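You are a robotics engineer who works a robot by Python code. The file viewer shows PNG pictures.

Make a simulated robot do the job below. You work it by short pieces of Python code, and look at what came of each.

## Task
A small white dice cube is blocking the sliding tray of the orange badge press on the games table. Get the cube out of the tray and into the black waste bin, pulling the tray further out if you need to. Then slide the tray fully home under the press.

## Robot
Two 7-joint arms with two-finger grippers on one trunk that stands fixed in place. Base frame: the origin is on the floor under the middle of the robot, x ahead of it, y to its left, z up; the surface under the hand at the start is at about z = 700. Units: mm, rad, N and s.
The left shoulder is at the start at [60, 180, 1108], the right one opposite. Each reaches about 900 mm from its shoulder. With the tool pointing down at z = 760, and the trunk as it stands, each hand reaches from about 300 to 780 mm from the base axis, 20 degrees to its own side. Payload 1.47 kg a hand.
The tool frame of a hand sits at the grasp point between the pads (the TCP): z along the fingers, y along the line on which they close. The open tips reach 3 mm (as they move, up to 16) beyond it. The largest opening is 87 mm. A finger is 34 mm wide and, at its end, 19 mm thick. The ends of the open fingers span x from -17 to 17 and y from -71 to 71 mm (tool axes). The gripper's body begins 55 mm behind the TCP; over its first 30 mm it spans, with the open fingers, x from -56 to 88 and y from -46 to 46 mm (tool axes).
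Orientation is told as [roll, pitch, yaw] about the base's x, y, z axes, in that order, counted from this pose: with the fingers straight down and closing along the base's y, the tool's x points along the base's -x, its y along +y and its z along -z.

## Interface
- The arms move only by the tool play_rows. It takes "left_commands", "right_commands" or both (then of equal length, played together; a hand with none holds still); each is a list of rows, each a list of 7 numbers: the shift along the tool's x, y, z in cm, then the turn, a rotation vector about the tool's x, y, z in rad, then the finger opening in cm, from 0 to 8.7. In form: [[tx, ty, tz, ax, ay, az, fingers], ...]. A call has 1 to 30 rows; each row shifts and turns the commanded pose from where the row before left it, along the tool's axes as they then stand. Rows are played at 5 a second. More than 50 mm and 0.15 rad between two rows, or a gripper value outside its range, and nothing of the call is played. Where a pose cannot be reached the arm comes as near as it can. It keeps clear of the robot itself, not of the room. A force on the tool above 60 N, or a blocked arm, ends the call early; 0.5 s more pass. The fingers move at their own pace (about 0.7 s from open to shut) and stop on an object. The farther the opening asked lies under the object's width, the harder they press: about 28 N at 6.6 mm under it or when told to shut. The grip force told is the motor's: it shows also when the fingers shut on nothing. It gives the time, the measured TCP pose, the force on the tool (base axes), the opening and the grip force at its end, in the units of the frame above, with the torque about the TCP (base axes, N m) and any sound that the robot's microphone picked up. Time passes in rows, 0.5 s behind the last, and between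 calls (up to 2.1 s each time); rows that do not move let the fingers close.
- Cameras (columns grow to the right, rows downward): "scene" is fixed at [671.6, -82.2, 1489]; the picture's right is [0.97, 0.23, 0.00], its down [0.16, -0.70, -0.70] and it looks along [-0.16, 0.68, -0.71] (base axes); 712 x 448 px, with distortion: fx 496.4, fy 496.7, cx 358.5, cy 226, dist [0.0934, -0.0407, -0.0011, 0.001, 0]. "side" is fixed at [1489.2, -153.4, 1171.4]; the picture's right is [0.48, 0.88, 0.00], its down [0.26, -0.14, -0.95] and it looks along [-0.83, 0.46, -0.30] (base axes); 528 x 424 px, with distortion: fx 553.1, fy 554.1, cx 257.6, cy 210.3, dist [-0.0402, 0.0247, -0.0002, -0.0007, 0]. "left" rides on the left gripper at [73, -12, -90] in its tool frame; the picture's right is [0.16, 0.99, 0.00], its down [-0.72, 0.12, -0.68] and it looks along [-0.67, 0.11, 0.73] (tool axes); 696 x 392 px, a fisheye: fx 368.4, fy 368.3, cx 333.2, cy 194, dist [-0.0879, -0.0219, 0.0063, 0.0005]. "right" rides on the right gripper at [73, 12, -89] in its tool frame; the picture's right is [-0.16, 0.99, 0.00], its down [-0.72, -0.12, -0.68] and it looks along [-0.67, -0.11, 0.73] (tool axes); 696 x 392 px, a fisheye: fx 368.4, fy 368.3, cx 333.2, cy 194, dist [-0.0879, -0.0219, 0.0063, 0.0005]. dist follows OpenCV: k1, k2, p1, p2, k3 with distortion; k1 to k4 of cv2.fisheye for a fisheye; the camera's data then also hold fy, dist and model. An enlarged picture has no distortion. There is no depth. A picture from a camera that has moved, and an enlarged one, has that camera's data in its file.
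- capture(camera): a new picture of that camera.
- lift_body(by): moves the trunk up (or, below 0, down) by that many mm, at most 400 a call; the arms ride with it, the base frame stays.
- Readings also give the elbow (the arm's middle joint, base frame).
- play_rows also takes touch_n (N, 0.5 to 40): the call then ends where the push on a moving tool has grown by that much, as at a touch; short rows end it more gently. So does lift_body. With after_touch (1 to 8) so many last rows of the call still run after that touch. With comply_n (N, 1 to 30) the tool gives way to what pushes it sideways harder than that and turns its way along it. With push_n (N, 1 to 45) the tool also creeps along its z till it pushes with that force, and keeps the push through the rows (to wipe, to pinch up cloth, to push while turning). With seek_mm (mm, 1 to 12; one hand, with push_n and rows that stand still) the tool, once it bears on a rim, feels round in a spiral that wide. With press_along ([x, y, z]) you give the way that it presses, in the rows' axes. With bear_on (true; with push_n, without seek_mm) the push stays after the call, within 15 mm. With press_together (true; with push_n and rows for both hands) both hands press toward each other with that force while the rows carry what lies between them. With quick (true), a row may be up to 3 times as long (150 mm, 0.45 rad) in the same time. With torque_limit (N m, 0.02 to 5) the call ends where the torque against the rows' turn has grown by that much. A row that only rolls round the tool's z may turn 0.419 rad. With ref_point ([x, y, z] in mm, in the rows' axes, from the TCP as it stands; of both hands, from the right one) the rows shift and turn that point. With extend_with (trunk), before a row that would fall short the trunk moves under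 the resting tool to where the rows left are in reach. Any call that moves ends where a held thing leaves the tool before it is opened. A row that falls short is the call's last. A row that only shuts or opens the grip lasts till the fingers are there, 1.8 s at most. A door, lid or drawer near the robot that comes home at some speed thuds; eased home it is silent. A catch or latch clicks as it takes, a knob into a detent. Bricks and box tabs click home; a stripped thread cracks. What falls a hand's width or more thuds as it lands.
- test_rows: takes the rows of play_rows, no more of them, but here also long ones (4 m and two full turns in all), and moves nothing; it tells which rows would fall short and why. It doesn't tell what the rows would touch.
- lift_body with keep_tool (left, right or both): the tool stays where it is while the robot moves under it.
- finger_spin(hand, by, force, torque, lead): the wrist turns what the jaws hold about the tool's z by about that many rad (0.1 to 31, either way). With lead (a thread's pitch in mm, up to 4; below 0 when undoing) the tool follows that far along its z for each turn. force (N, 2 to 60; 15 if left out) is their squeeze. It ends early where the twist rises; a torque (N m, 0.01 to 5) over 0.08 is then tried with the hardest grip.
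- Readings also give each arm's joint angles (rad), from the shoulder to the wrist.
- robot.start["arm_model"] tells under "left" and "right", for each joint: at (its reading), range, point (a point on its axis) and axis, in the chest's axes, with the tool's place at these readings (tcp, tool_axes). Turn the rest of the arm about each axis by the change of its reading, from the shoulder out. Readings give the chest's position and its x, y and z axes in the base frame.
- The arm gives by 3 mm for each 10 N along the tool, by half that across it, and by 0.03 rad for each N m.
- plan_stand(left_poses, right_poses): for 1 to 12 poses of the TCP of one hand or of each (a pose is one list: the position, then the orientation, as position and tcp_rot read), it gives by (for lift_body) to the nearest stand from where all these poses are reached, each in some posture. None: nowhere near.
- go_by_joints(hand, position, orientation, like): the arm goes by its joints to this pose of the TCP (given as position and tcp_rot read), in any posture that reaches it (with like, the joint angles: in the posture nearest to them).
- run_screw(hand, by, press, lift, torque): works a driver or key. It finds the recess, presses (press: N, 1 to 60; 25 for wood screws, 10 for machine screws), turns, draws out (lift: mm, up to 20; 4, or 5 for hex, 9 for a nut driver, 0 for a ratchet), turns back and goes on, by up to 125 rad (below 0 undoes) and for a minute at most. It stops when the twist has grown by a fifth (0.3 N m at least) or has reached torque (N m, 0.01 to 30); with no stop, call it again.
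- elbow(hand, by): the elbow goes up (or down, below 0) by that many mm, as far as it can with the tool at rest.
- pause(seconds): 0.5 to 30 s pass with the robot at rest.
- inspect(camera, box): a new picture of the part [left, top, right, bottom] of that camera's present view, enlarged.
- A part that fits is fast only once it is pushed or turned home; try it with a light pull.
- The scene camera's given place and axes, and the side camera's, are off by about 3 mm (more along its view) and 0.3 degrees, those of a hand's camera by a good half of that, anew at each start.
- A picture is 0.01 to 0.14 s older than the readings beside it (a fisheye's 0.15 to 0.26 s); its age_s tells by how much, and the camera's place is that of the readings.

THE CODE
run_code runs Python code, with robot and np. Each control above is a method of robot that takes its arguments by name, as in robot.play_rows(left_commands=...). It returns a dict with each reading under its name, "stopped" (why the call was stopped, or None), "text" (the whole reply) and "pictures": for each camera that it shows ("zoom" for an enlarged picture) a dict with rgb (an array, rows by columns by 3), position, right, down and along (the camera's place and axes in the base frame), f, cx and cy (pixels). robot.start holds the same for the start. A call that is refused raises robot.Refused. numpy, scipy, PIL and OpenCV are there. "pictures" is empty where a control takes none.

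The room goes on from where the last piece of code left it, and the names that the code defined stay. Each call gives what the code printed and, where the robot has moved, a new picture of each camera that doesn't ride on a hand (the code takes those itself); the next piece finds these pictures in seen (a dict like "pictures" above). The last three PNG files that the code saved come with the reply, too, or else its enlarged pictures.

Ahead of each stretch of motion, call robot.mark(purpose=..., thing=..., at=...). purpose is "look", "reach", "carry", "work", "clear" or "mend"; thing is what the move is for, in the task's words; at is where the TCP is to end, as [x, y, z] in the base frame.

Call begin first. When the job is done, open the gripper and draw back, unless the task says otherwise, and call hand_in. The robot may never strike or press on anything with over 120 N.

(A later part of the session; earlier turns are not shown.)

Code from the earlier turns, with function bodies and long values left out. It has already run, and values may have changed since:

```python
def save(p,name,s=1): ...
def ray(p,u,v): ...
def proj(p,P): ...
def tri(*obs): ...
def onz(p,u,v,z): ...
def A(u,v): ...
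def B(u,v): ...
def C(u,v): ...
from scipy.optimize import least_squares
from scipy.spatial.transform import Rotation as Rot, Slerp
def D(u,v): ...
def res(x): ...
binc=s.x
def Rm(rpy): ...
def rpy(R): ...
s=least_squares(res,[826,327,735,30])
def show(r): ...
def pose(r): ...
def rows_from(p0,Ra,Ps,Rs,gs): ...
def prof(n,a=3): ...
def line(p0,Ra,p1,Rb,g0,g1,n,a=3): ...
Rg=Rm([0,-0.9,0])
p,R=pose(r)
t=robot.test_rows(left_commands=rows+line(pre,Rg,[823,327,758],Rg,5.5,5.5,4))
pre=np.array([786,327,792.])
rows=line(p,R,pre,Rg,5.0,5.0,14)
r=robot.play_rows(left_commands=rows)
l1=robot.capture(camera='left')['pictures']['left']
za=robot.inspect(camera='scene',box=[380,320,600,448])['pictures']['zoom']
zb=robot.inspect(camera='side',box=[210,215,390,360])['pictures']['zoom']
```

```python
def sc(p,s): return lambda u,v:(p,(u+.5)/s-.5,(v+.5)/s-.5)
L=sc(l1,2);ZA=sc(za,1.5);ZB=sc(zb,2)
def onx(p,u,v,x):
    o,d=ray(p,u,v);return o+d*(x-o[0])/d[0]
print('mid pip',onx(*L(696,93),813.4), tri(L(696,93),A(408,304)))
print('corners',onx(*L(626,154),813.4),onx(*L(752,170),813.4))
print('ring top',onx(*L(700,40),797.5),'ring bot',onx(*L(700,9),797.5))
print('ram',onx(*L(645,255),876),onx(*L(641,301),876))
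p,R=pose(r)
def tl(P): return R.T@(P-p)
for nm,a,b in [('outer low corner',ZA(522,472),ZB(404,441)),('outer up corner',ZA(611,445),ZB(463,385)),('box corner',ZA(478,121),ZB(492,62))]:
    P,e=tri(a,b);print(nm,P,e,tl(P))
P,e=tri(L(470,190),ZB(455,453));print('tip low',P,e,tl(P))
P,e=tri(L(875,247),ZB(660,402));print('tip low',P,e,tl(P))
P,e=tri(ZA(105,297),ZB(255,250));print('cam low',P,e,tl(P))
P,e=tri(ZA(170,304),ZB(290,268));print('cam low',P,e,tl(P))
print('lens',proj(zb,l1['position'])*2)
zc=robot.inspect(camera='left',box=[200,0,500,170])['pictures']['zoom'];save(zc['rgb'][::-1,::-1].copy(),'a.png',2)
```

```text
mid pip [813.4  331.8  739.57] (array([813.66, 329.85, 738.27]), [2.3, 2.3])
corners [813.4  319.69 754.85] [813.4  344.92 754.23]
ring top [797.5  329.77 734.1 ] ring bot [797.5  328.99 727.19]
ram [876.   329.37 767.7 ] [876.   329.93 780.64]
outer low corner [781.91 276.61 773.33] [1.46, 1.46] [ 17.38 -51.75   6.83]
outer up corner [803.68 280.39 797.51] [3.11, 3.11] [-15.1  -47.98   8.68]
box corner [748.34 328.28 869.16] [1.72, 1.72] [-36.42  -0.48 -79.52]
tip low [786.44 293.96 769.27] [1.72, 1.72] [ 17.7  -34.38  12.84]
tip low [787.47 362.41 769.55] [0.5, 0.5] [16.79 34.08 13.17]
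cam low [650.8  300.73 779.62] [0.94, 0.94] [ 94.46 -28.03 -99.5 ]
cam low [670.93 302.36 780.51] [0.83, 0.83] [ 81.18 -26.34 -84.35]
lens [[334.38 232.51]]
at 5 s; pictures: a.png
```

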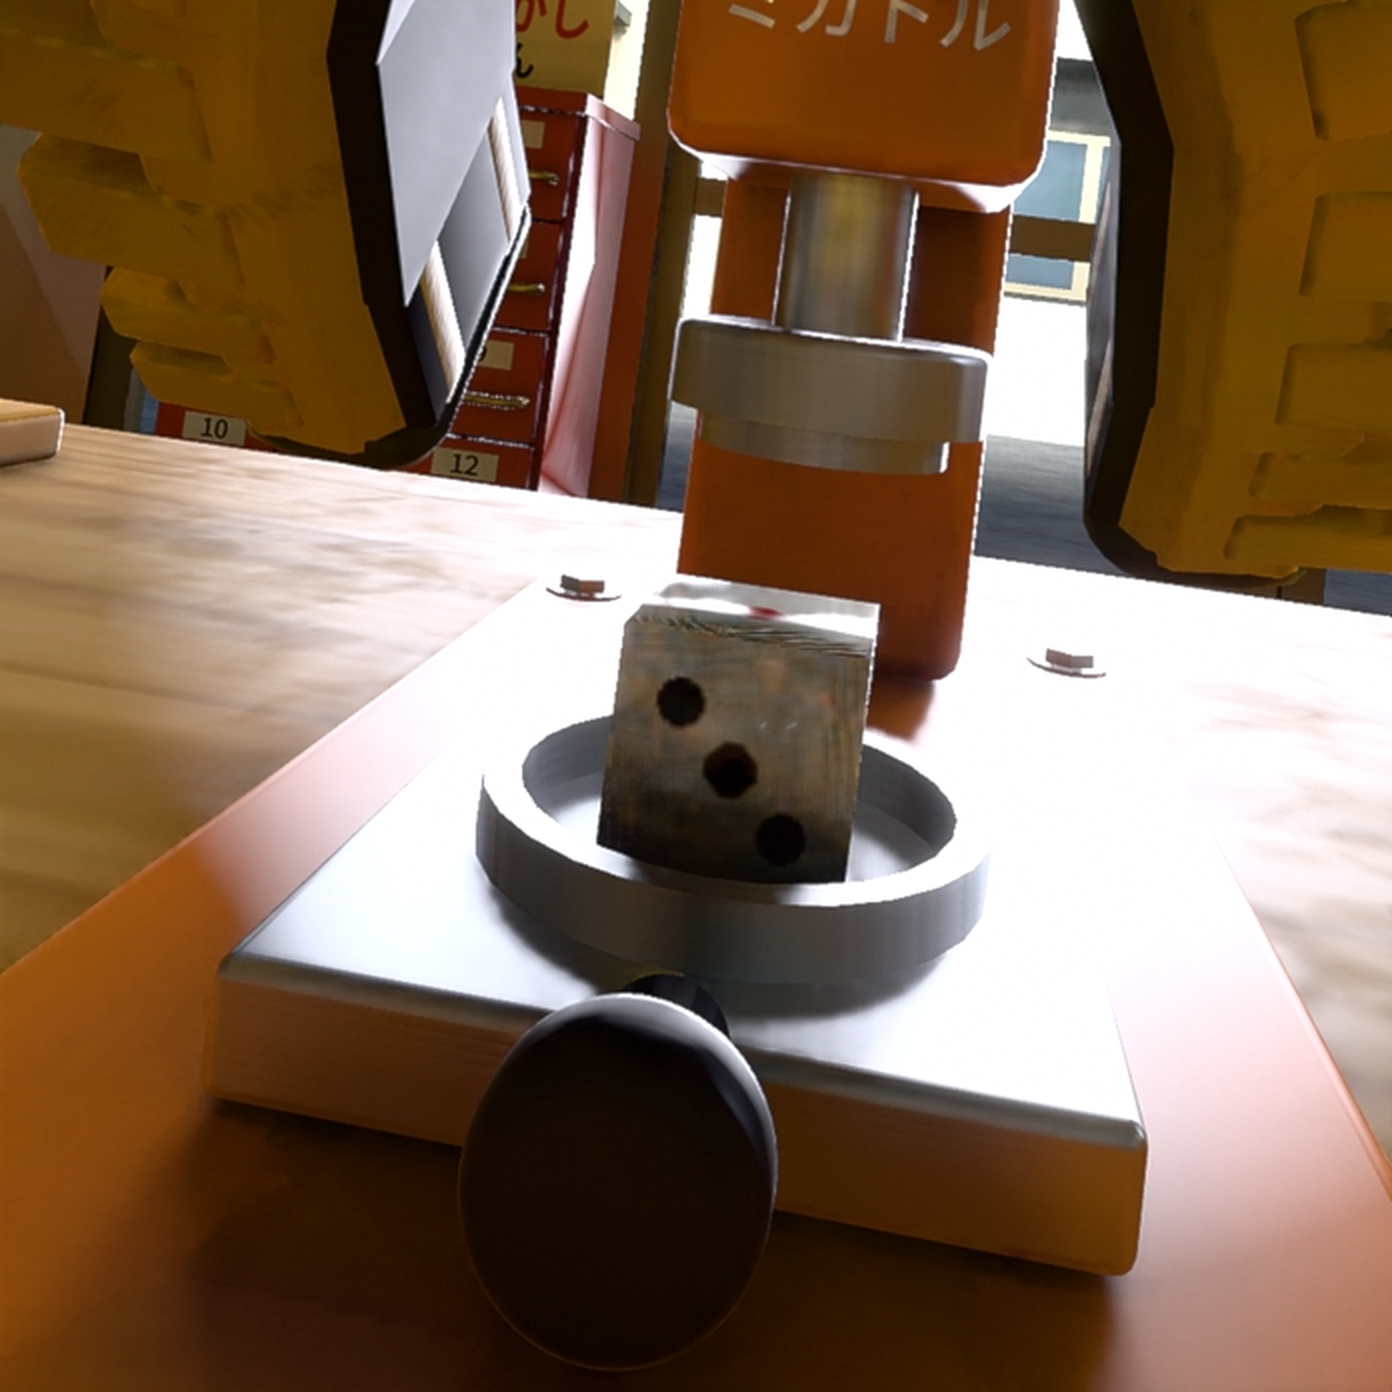

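```python
H,W=zc['rgb'].shape[:2]
def ZC(u,v): return (zc,W-1-((u+.5)/2-.5),H-1-((v+.5)/2-.5))
def ontx(ob,x):
    o,d=ray(*ob);o=R.T@(o-p);d=R.T@d;return o+d*(x-o[0])/d[0]
print(ontx(ZC(365,303),17),ontx(ZC(1152,407),17))
print(ontx(ZC(328,62),17),ontx(ZC(1172,148),17))
print(ontx(ZC(408,428),17),ontx(ZC(1120,520),17))
print('pip',onx(*ZC(730,770),813.4),'corners',onx(*ZC(624,625),813.4),onx(*ZC(875,655),813.4))
print('tray corners',onx(*ZC(218,965),786.5),onx(*ZC(1146,1135),786.5),onx(*ZC(205,1096),786.5),onx(*ZC(1133,1274),786.5))
print('knob',onx(*ZC(459,1190),768),onx(*ZC(777,1170),768),onx(*ZC(640,993),772),onx(*ZC(600,1368),765))
# the fixed cameras against the gripper
print('tray corner',tri(ZC(1146,1135),A(231,514)),tri(ZC(1146,1135),B(92,465)))
print('cube corner',tri(ZC(624,625),A(426,205)),tri(ZC(624,625),B(489,292)))
for nm,a,b in [('box front top -y',ZA(552,180),ZB(492,62)),('box front top +y',ZA(558,95),ZB(579,38)),('box front bot -y',ZA(497,200),ZB(474,106))]:
    P,e=tri(a,b);print(nm,P,e,tl(P))
```

```text
[ 17.    30.57 -11.09] [ 17.   -26.58 -10.97]
[ 17.    27.09 -35.22] [ 17.   -22.88 -35.82]
[17.   30.88  5.65] [ 17.   -27.12   4.43]
pip [813.4  332.11 739.8 ] corners [813.4  345.03 752.55] [813.4  318.83 753.48]
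tray corners [786.5  370.85 726.4 ] [786.5 293.1 726.9] [786.5  370.26 715.74] [786.5  292.98 716.4 ]
knob [768.   342.78 724.97] [768.   321.15 730.37] [772.   332.57 738.03] [765.   331.01 717.83]
tray corner (array([787.86, 290.6 , 724.46]), [2.48, 2.48]) (array([786.96, 291.73, 725.98]), [1.31, 1.31])
cube corner (array([813.55, 342.81, 751.27]), [2.56, 2.56]) (array([811.38, 344.13, 752.52]), [0.76, 0.76])
box front top -y [769.74 311.81 876.73] [0.97, 0.97] [-55.71 -16.91 -67.49]
box front top +y [770.25 339.8  878.85] [1.87, 1.87] [-57.7   11.08 -68.54]
box front bot -y [757.63 313.42 859.31] [1.43, 1.43] [-34.54 -15.28 -66.05]
at 5 s; pictures: none, as the robot has not moved
```

```python
G=np.array([823,330,759.5])
robot.mark(purpose='reach',thing='white dice cube',at=G.tolist())
rows=line(p,R,G,Rg,5.0,5.0,5,2)
r=robot.play_rows(left_commands=rows);show(r)
l2=robot.inspect(camera='left',box=[220,40,480,200])['pictures']['zoom']
za=robot.inspect(camera='scene',box=[430,340,600,448])['pictures']['zoom']
zb=robot.inspect(camera='side',box=[265,260,375,350])['pictures']['zoom']
save(l2['rgb'][::-1,::-1].copy(),'a.png',1.5);save(za,'b.png',1.5);save(zb,'c.png',2)
```

```text
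stopped None
clock 6.4
left_position [822.2, 330.1, 759.4]
left_tcp_rot [-0.004, -0.904, 0.005]
left_wrist_force [1.0, 0.2, 0.0]
left_ft_torque [0.01, 0.06, -0.04]
left_opening 51.7
left_grasp_force 4.3
left_joint angles [0.293, 1.171, -0.005, 1.065, -0.518, -0.052, 0.073]
left_elbow [393.6, 311.7, 1073.7]
right_position [523.6, 97.4, 845.3]
chest position [30.8, -0.2, 1007.6]
at 6 s; pictures: scene, side, a.png, b.png, c.png
```

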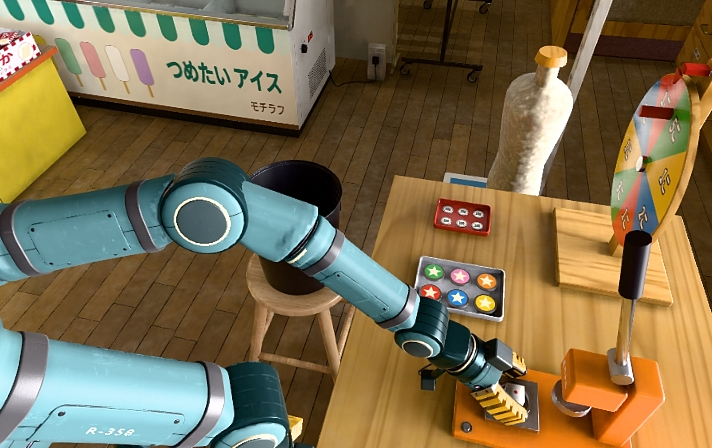

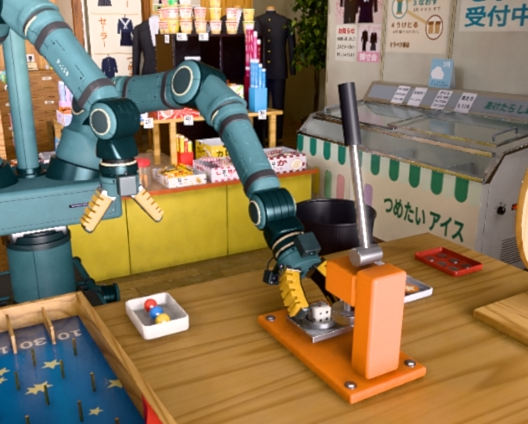

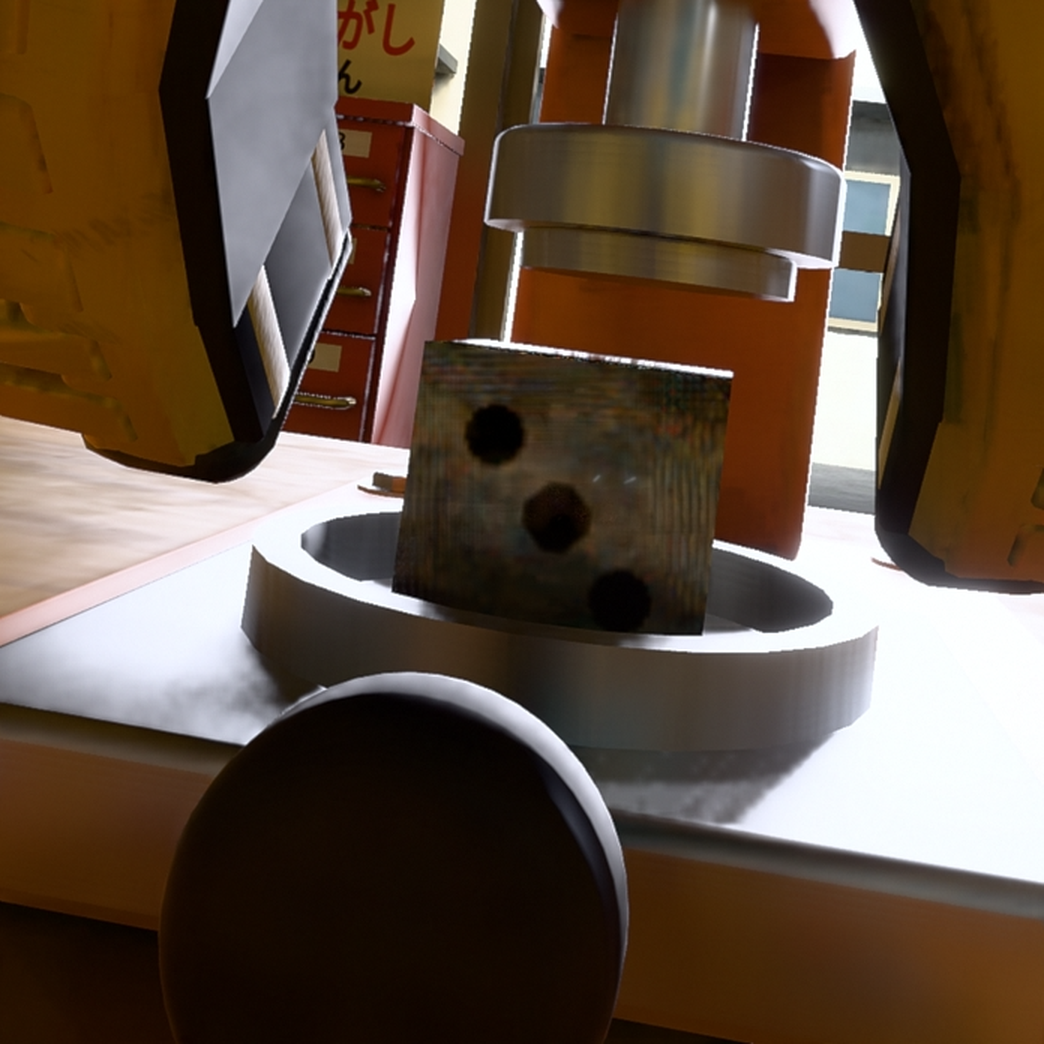

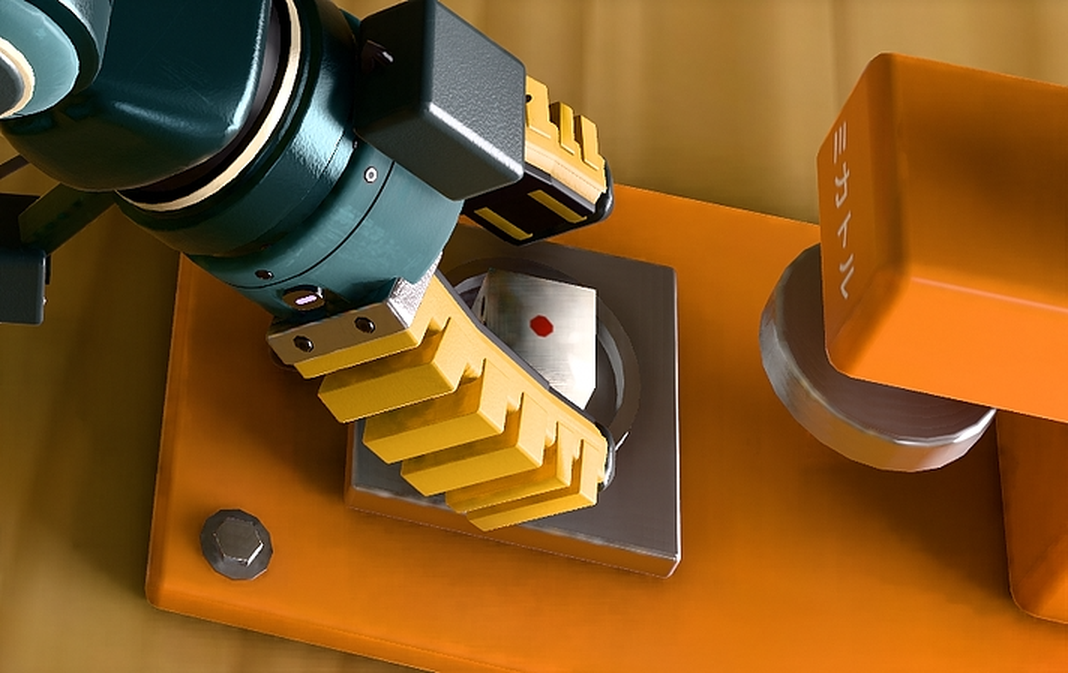

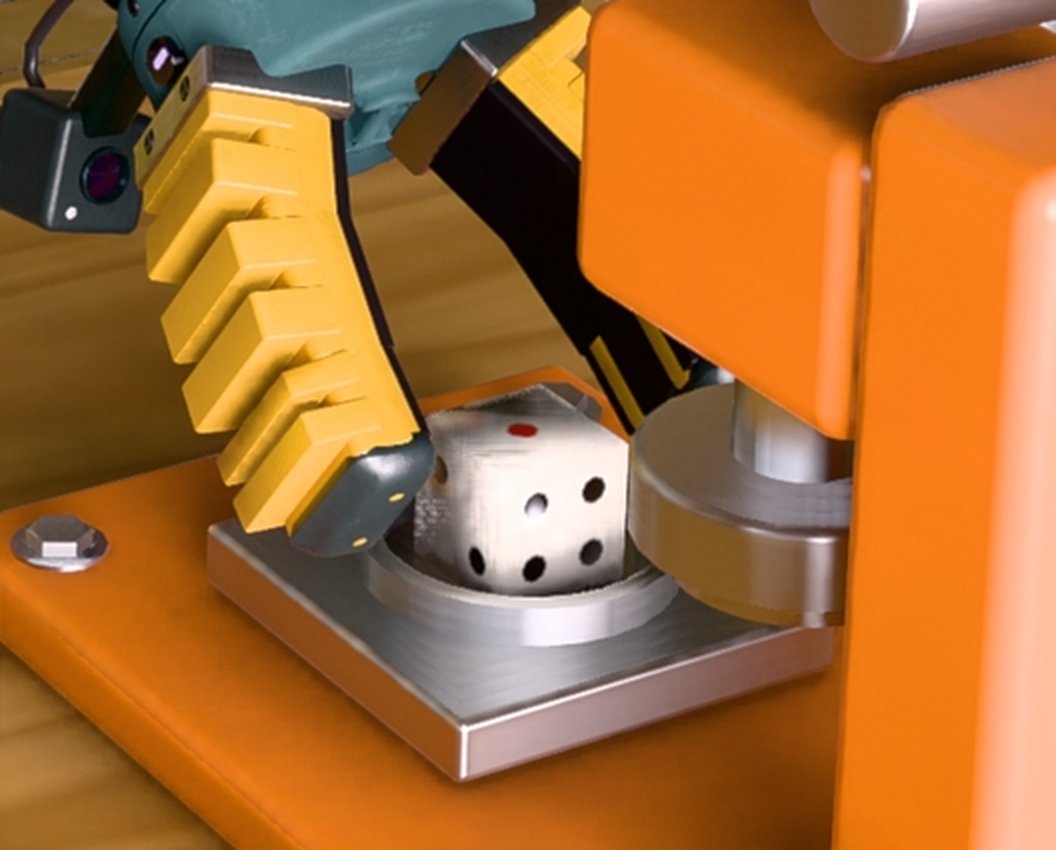

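```python
r=robot.play_rows(left_commands=[[0,0,0,0,0,0,1.7]]);show(r)
l2=robot.inspect(camera='left',box=[220,40,480,200])['pictures']['zoom']
zb=robot.inspect(camera='side',box=[265,260,375,350])['pictures']['zoom']
save(l2['rgb'][::-1,::-1].copy(),'a.png',1.5);save(zb,'c.png',2)
```

```text
stopped None
clock 7.7
left_position [822.0, 330.2, 759.9]
left_tcp_rot [0.008, -0.905, 0.0]
left_wrist_force [-0.4, 0.5, 2.7]
left_ft_torque [0.02, -0.01, -0.03]
left_opening 22.3
left_grasp_force 16.9
left_joint angles [0.286, 1.171, -0.017, 1.066, -0.513, -0.056, 0.073]
left_elbow [394.8, 309.9, 1073.6]
right_position [523.4, 97.4, 845.4]
chest position [30.6, -0.2, 1007.7]
at 8 s; pictures: scene, side, a.png, c.png
```

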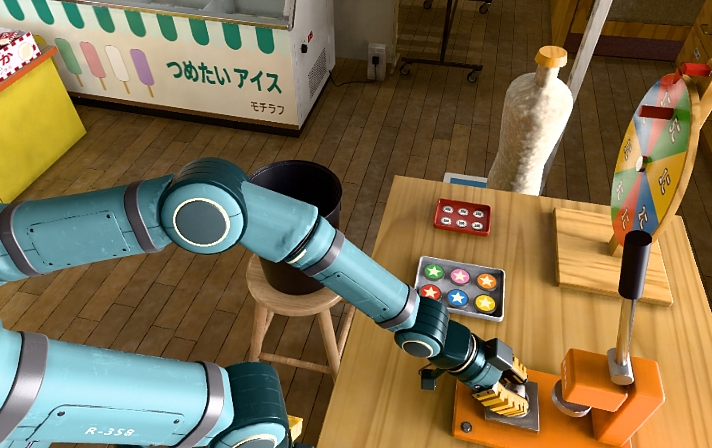

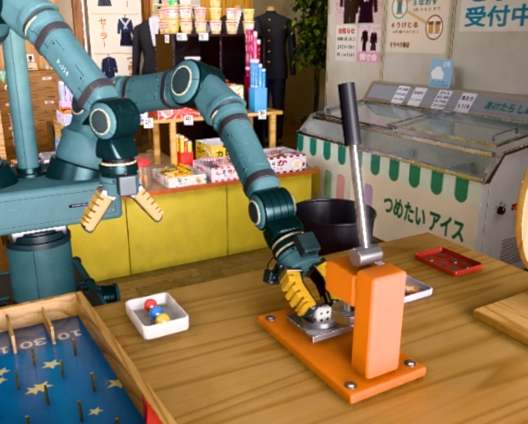

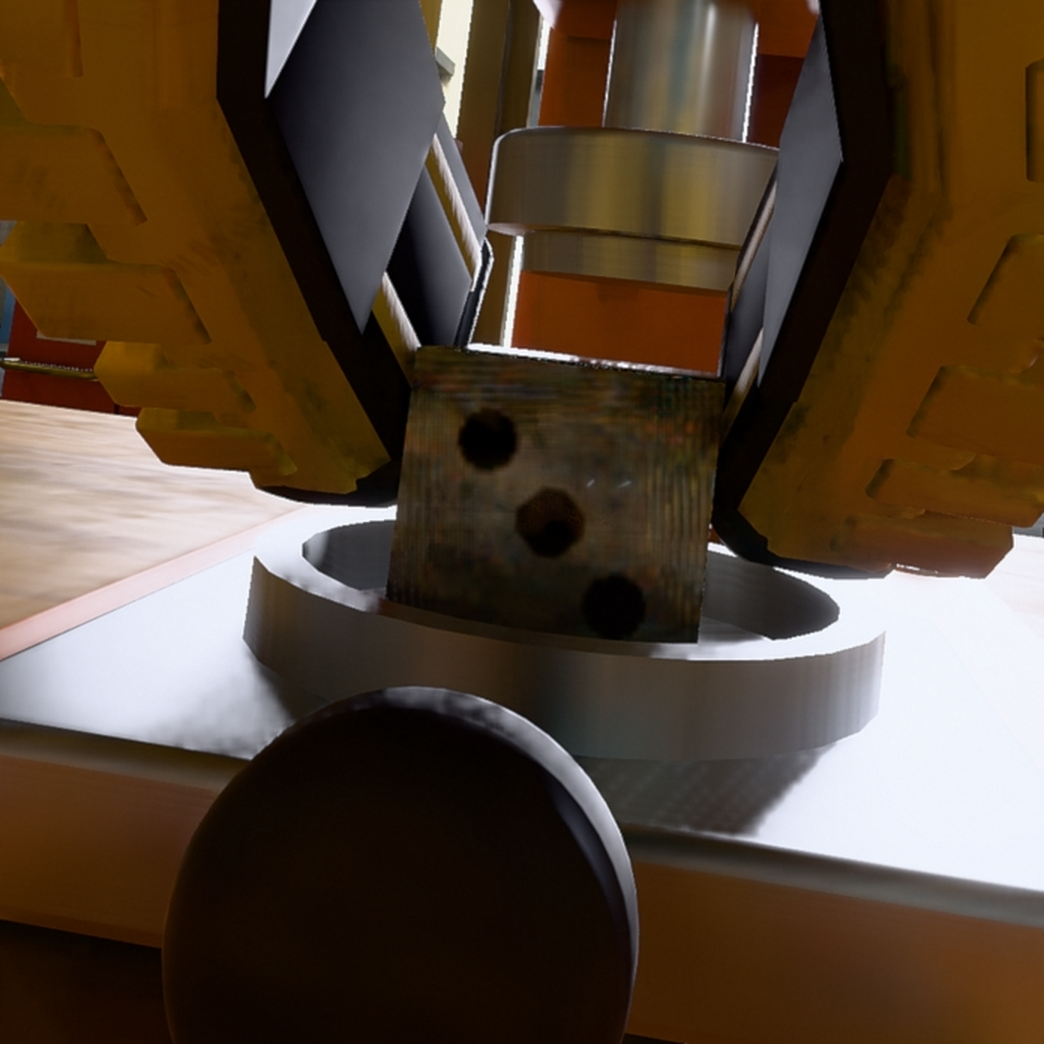

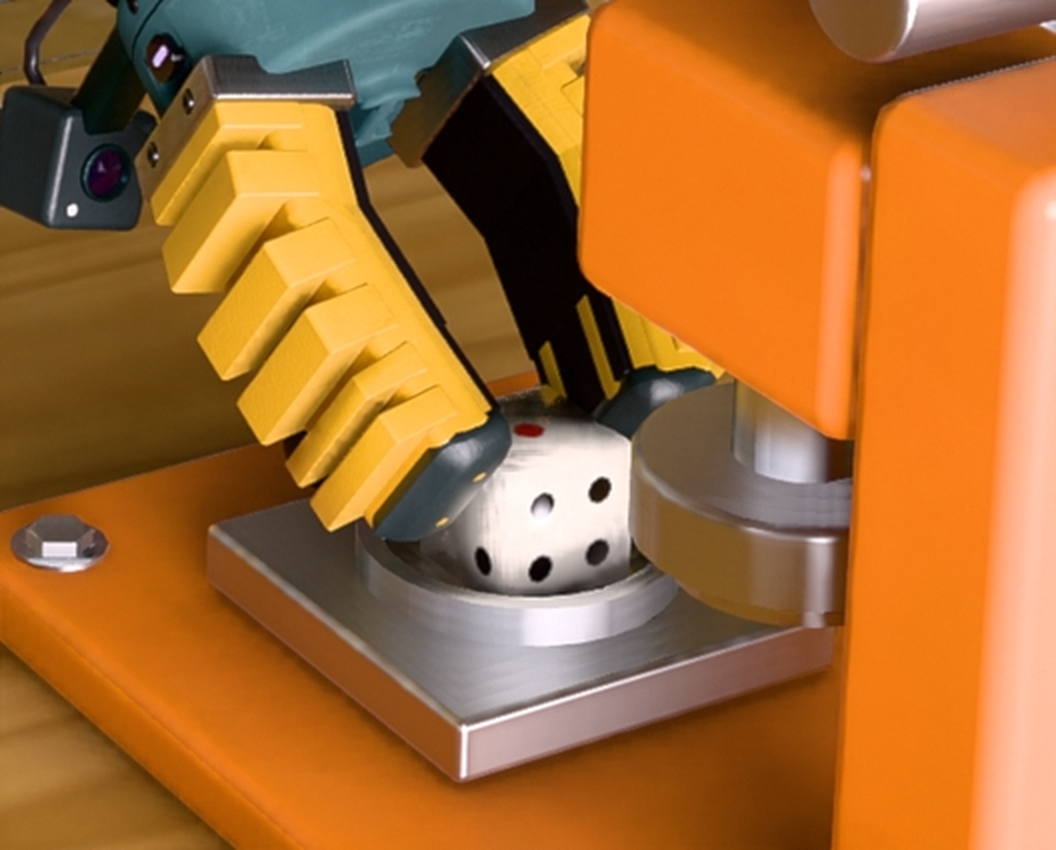

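```python
from scipy.interpolate import BSpline
def bpath(ctrl,m=600):
    ctrl=np.array(ctrl,float);k=min(3,len(ctrl)-1);n=len(ctrl)
    t=np.r_[[0]*k,np.linspace(0,1,n-k+1),[1]*k]
    Q=BSpline(t,ctrl,k)(np.linspace(0,1,m));s=np.r_[0,np.cumsum(np.linalg.norm(np.diff(Q,axis=0),axis=1))]
    return (lambda u:np.stack([np.interp(np.array(u)*s[-1],s,Q[:,i]) for i in range(3)],1)),s[-1]
def ss(x,a,b):
    t=np.clip((np.array(x)-a)/(b-a),0,1);return t*t*(3-2*t)
p,R=pose(r)
E=np.array([327,735,680.]);Rb=Rm([0,-0.15,0.7])
f,Ln=bpath([p,p+[0,0,55],[745,370,850],[520,570,850],[345,720,850],[327,735,780],E])
u=prof(22,4);Ps=f(u);Rs=Slerp([0,1],Rot.from_matrix([R,Rb]))(ss(u,0.05,0.92)).as_matrix()
rows=rows_from(p,R,Ps,Rs,[1.7]*len(u))
a=np.array(rows);print(Ln,np.linalg.norm(a[:,:3],axis=1).max(),np.linalg.norm(a[:,3:6],axis=1).max())
body=np.array([[13,0,32],[30,0,15],[105,-14,-100],[85,-28,-82],[-56,0,-65],[17,45,0],[17,-45,0],[-17,45,0],[-17,-45,0]],float)
def rimd(Q): return np.hypot(np.linalg.norm(Q[:,:2]-binc[:2],axis=1)-118,Q[:,2]-717).min()
cl=min(rimd(P+body@Rn.T) for P,Rn in zip(Ps,Rs));print('rim clearance',cl);print(Ps)
t=robot.test_rows(left_commands=rows);print(t['text'])
if 'every row is in reach' in t['text'] and cl>25:
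    robot.mark(purpose='carry',thing='white dice cube',at=E.tolist())
    r=robot.play_rows(left_commands=rows);show(r)
    l3=robot.capture(camera='left')['pictures']['left'];save(l3,'a.png',1.5)
    save(robot.inspect(camera='scene',box=[200,100,400,300])['pictures']['zoom'],'b.png',1.5)
```

```text
802.5254233569163 4.40947783440697 0.09596571163517002
rim clearance 40.59958584659023
[[821.8  330.3  766.51]
 [819.05 331.79 783.83]
 [806.3  339.09 808.1 ]
 [777.59 357.16 828.07]
 [742.49 381.62 838.45]
 [707.73 408.21 843.78]
 [673.63 435.99 846.85]
 [639.97 464.42 848.6 ]
 [606.58 493.21 849.52]
 [573.36 522.2  849.91]
 [540.2  551.27 850.  ]
 [507.01 580.29 849.98]
 [473.73 609.22 849.59]
 [440.4  638.05 848.1 ]
 [407.12 666.69 844.17]
 [374.44 694.67 834.79]
 [346.29 718.67 811.81]
 [332.38 730.47 772.15]
 [328.22 733.98 732.88]
 [327.21 734.83 704.25]
 [327.01 734.99 686.61]
 [327.   735.   680.  ]]
every row is in reach
stopped None
clock 12.5
left_position [326.2, 735.9, 677.7]
left_tcp_rot [-0.001, -0.145, 0.694]
left_wrist_force [0.0, 0.1, -0.2]
left_ft_torque [0.03, -0.03, -0.03]
left_opening 22.1
left_grasp_force 15.9
left_joint angles [1.276, 0.881, 0.211, 1.274, -0.414, 0.578, -0.202]
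left_elbow [155.1, 521.2, 1101.4]
right_position [523.6, 97.2, 845.1]
chest position [30.8, -0.1, 1007.7]
at 13 s; pictures: scene, side, a.png, b.png
```

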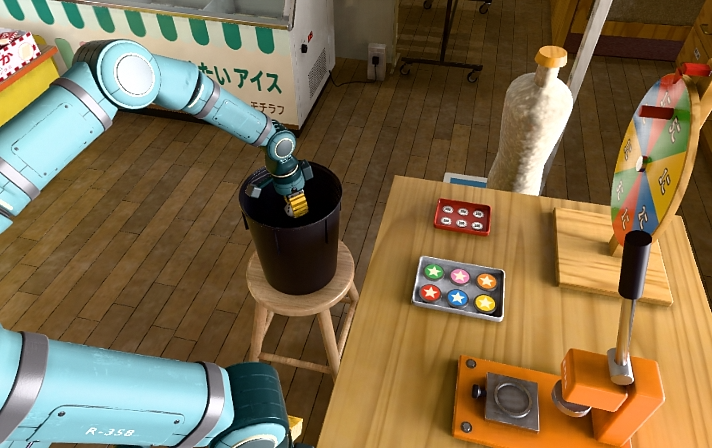

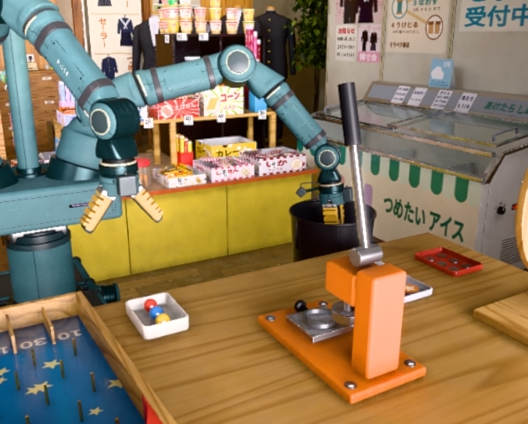

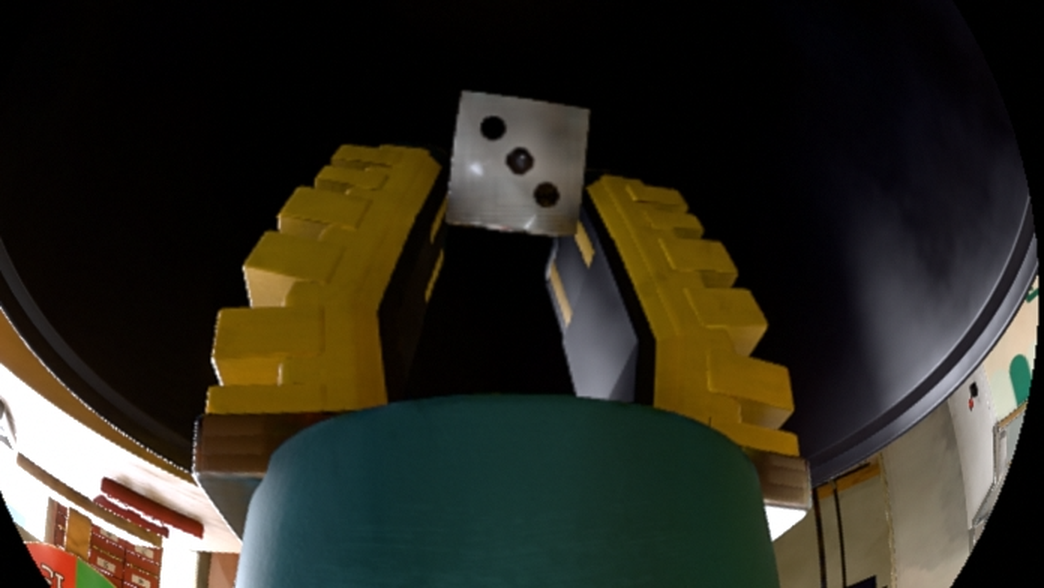

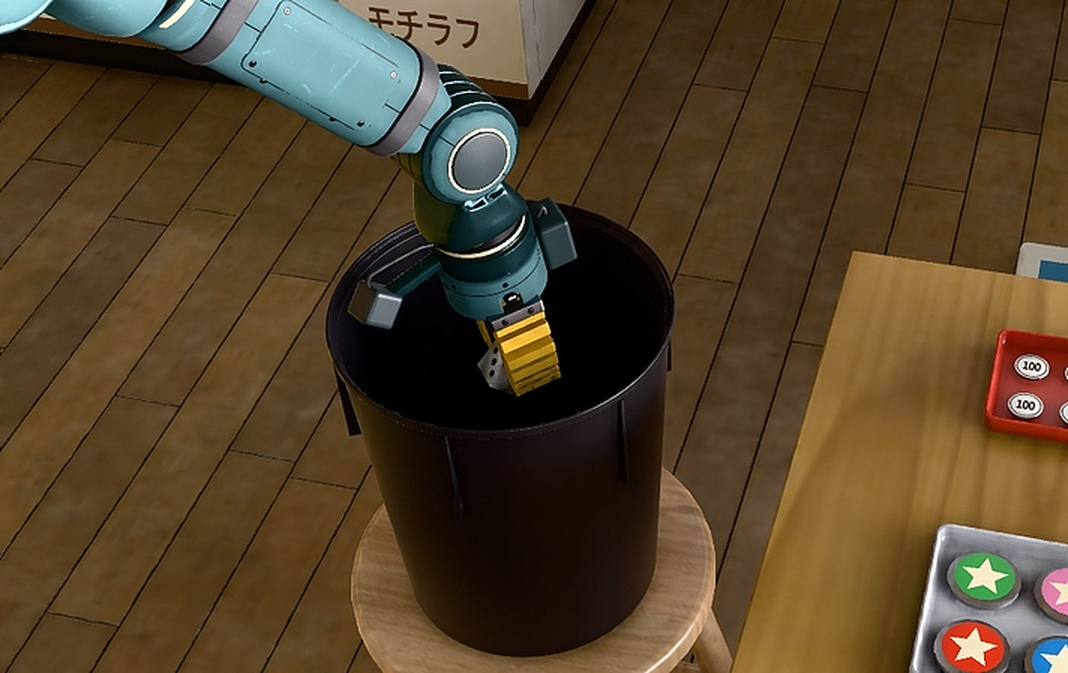

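```python
robot.mark(purpose='clear',thing='white dice cube',at=E.tolist())
r=robot.play_rows(left_commands=[[0,0,0,0,0,0,5.0]]);print(r['text'])
l3=robot.capture(camera='left')['pictures']['left'];save(l3,'a.png',1.5)
print(proj(l3,[[322,730,450]]))
zz=robot.inspect(camera='left',box=[200,0,500,170])['pictures']['zoom']
save((255*(zz['rgb']/255.)**0.5).astype(np.uint8),'b.png',1.3)
```

```text
clock: 13.3
left_position: [326.2, 735.9, 678.0]
left_tcp_rot: [-0.001, -0.145, 0.694]
left_wrist_force: [-0.1, -0.7, -0.3]
left_mean force: [0.07, -0.26, -0.11]
left_ft_torque: [0.03, 0.0, 0.03]
left_opening: 51.3
left_grasp_force: 3.8
left_joint angles: [1.276, 0.88, 0.211, 1.274, -0.414, 0.578, -0.202]
left_elbow: [155.1, 521.2, 1101.4]
right_position: [523.5, 97.2, 845.0]
right_tcp_rot: [0.0, 0.0, -0.001]
right_wrist_force: [-0.1, 0.6, 0.6]
right_mean force: [0.05, 0.3, -0.03]
right_ft_torque: [-0.02, 0.0, -0.01]
right_opening: 86.6
right_grasp_force: 0.0
right_joint angles: [-0.766, 0.965, -0.347, 1.606, -0.023, 0.784, 0.553]
right_elbow: [298.3, -43.2, 1245.8]
left joints allow a turn about the tool's z of: [3.142, -4.014]
trunk travel left (down, up): [-7.0, 223.0]
chest position: [30.8, -0.2, 1007.7]
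chest axes: [[1.0, 0.0, 0.0], [0.0, 1.0, 0.0], [0.0, 0.0, 1.0]]
heard: thud
[[338.23 -32.77]]
at 14 s; pictures: scene, side, a.png, b.png
```

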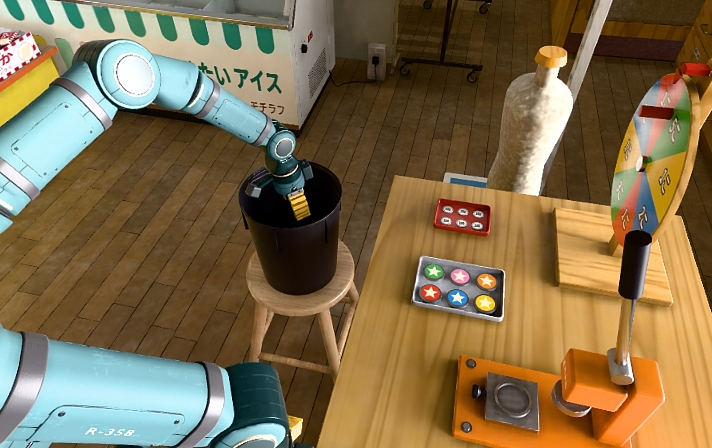

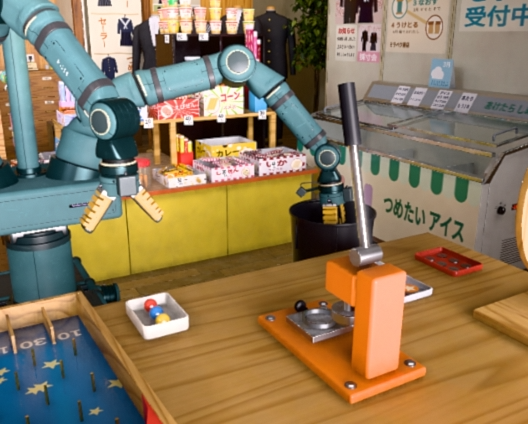

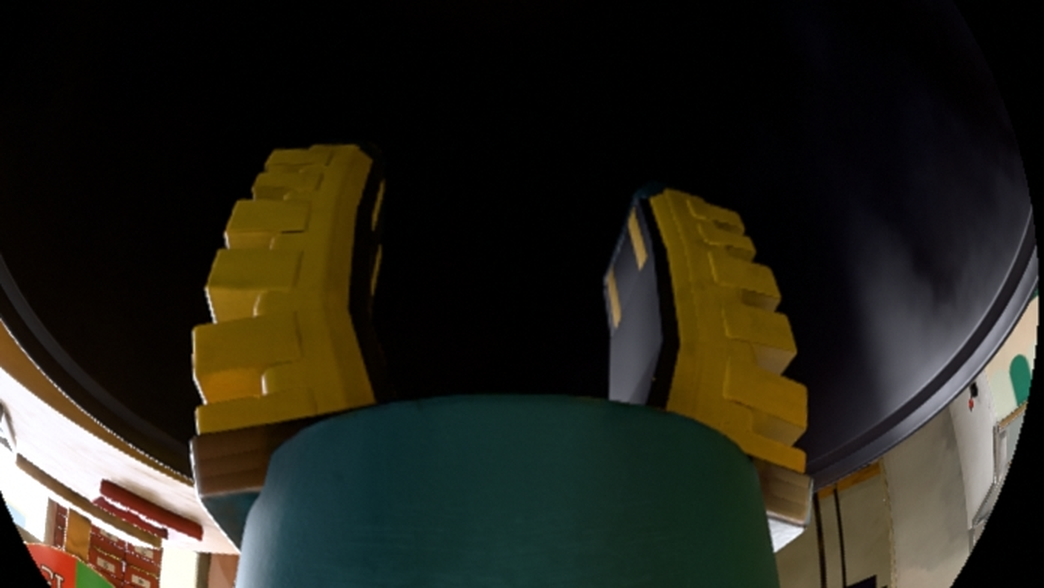

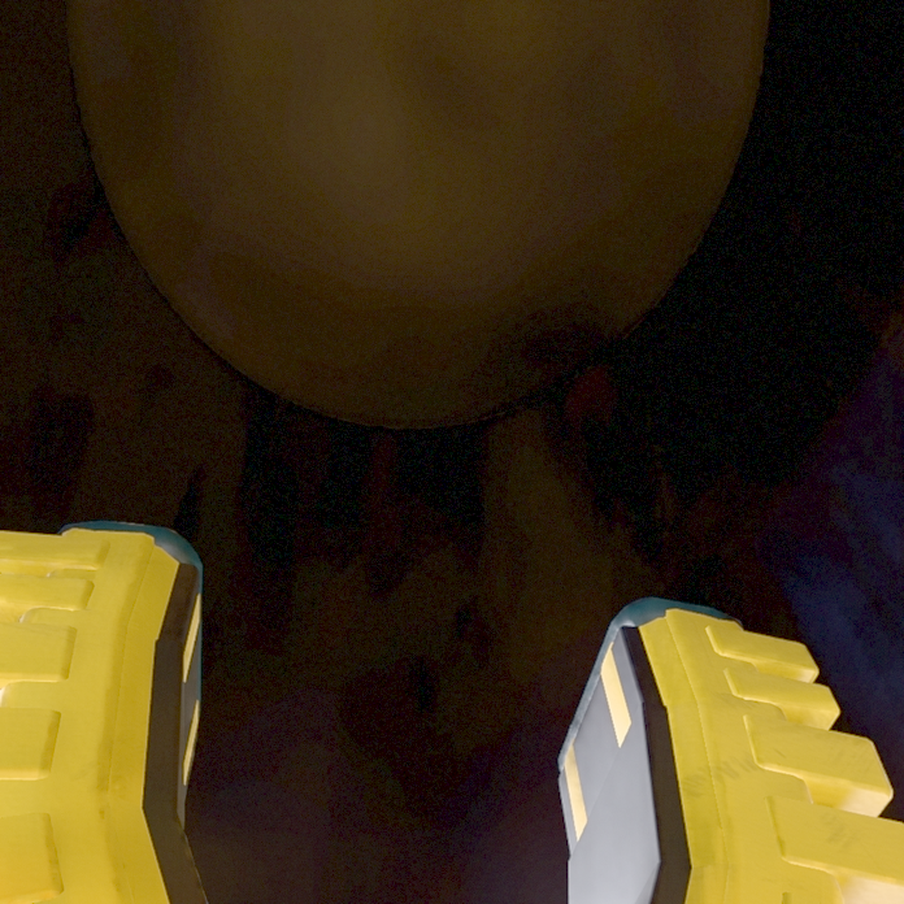

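```python
zz=robot.inspect(camera='left',box=[150,0,530,20])['pictures']['zoom']
save((255*(zz['rgb']/255.)**0.6).astype(np.uint8),'b.png',1.3)
```

```text
at 14 s; pictures: b.png
```

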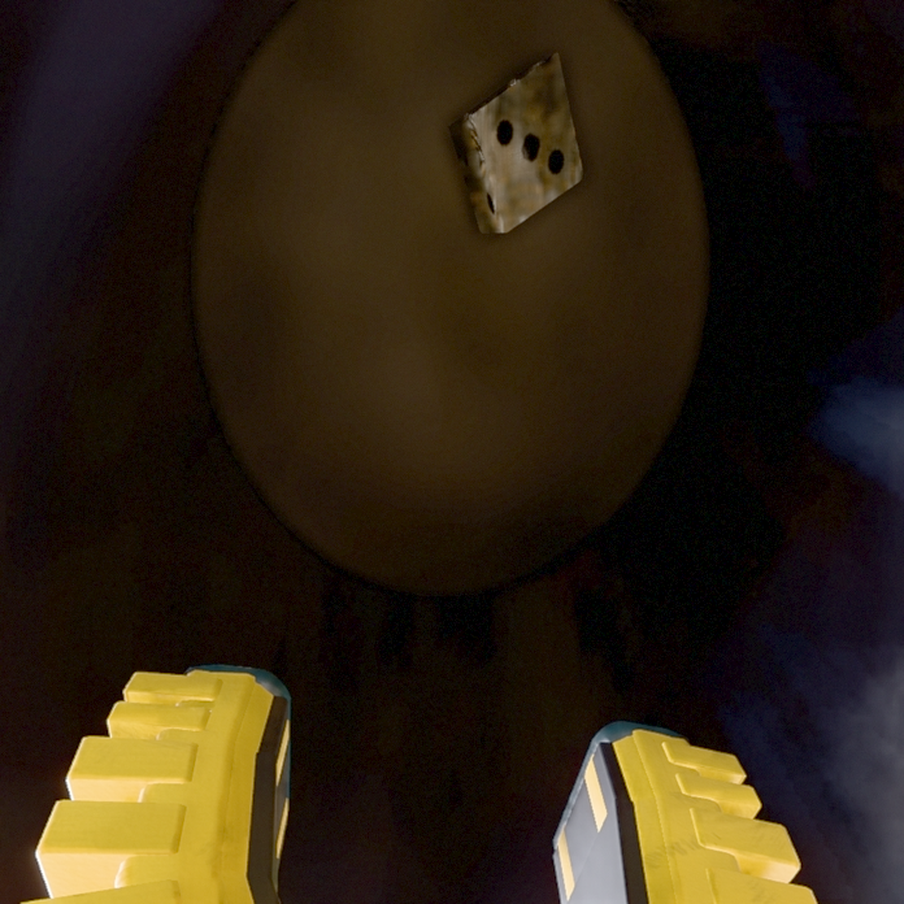

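```python
p,R=pose(r)
K=np.array([735,330,743.]);Rk=Rm([0,-0.95,0])
f,Ln=bpath([p,p+[0,0,100],[345,718,850],[500,540,850],[650,365,820],[700,330,760],K])
u=prof(22,4);Ps=f(u);Rs=Slerp([0,1],Rot.from_matrix([R,Rk]))(ss(u,0.1,0.95)).as_matrix()
rows=rows_from(p,R,Ps,Rs,[5.0]*4+[0.0]*(len(u)-4))
a=np.array(rows);print(Ln,np.linalg.norm(a[:,:3],axis=1).max(),np.linalg.norm(a[:,3:6],axis=1).max())
body=np.array([[17,0,16],[-17,0,16],[97,-14,-100],[83,-28,-83],[-56,0,-65],[17,45,0],[17,-45,0],[-17,45,0],[-17,-45,0]],float)
cl=min(rimd(P+body@Rn.T) for P,Rn in zip(Ps,Rs));print('rim clearance',cl)
print(np.c_[Ps,[(P+body@Rn.T)[:,2].min() for P,Rn in zip(Ps,Rs)]])
t=robot.test_rows(left_commands=rows+line(K,Rk,[845,330,741],Rk,0,0,6,1));print(t['text'])
if 'every row is in reach' in t['text'] and cl>25:
    robot.mark(purpose='reach',thing='sliding tray',at=K.tolist())
    r=robot.play_rows(left_commands=rows);show(r)
    l2=robot.inspect(camera='left',box=[200,40,500,220])['pictures']['zoom']
    za=robot.inspect(camera='scene',box=[400,330,600,448])['pictures']['zoom']
    zb=robot.inspect(camera='side',box=[240,260,360,350])['pictures']['zoom']
    save(l2['rgb'][::-1,::-1].copy(),'a.png',1.5);save(za,'b.png',1.5);save(zb,'c.png',2)
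```

```text
726.1329775745412 3.989650831445438 0.10166107378949021
rim clearance 46.62485813935565
[[326.21 735.89 683.98 665.7 ]
 [326.37 735.73 699.94 681.65]
 [327.17 734.94 725.85 707.56]
 [330.16 731.91 761.48 743.18]
 [338.99 722.62 799.07 780.57]
 [358.11 701.75 826.43 807.5 ]
 [383.08 673.73 839.57 820.05]
 [409.12 644.12 845.47 825.27]
 [435.32 614.12 847.66 826.74]
 [461.5  584.01 847.6  825.99]
 [487.6  553.88 846.05 823.83]
 [513.63 523.75 843.43 820.73]
 [539.62 493.7  839.81 816.76]
 [565.64 463.86 834.89 811.64]
 [591.73 434.43 828.23 804.9 ]
 [617.95 405.79 819.11 795.8 ]
 [644.22 378.71 806.23 782.99]
 [670.69 354.96 788.26 765.08]
 [695.89 338.81 768.53 745.39]
 [716.08 331.89 753.87 730.74]
 [729.67 330.14 745.72 722.59]
 [735.   330.   743.   719.87]]
every row is in reach
stopped None
clock 18.4
left_position [735.7, 328.7, 742.3]
left_tcp_rot [-0.002, -0.948, 0.01]
left_wrist_force [0.3, 0.3, -1.1]
left_ft_torque [-0.04, -0.02, 0.0]
left_opening 0.0
left_grasp_force 18.8
left_joint angles [0.33, 1.018, -0.037, 1.508, -0.269, -0.391, -0.199]
left_elbow [370.5, 336.1, 1120.8]
right_position [523.6, 97.1, 845.1]
chest position [30.3, 0.9, 1006.4]
at 18 s; pictures: scene, side, a.png, b.png, c.png
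```

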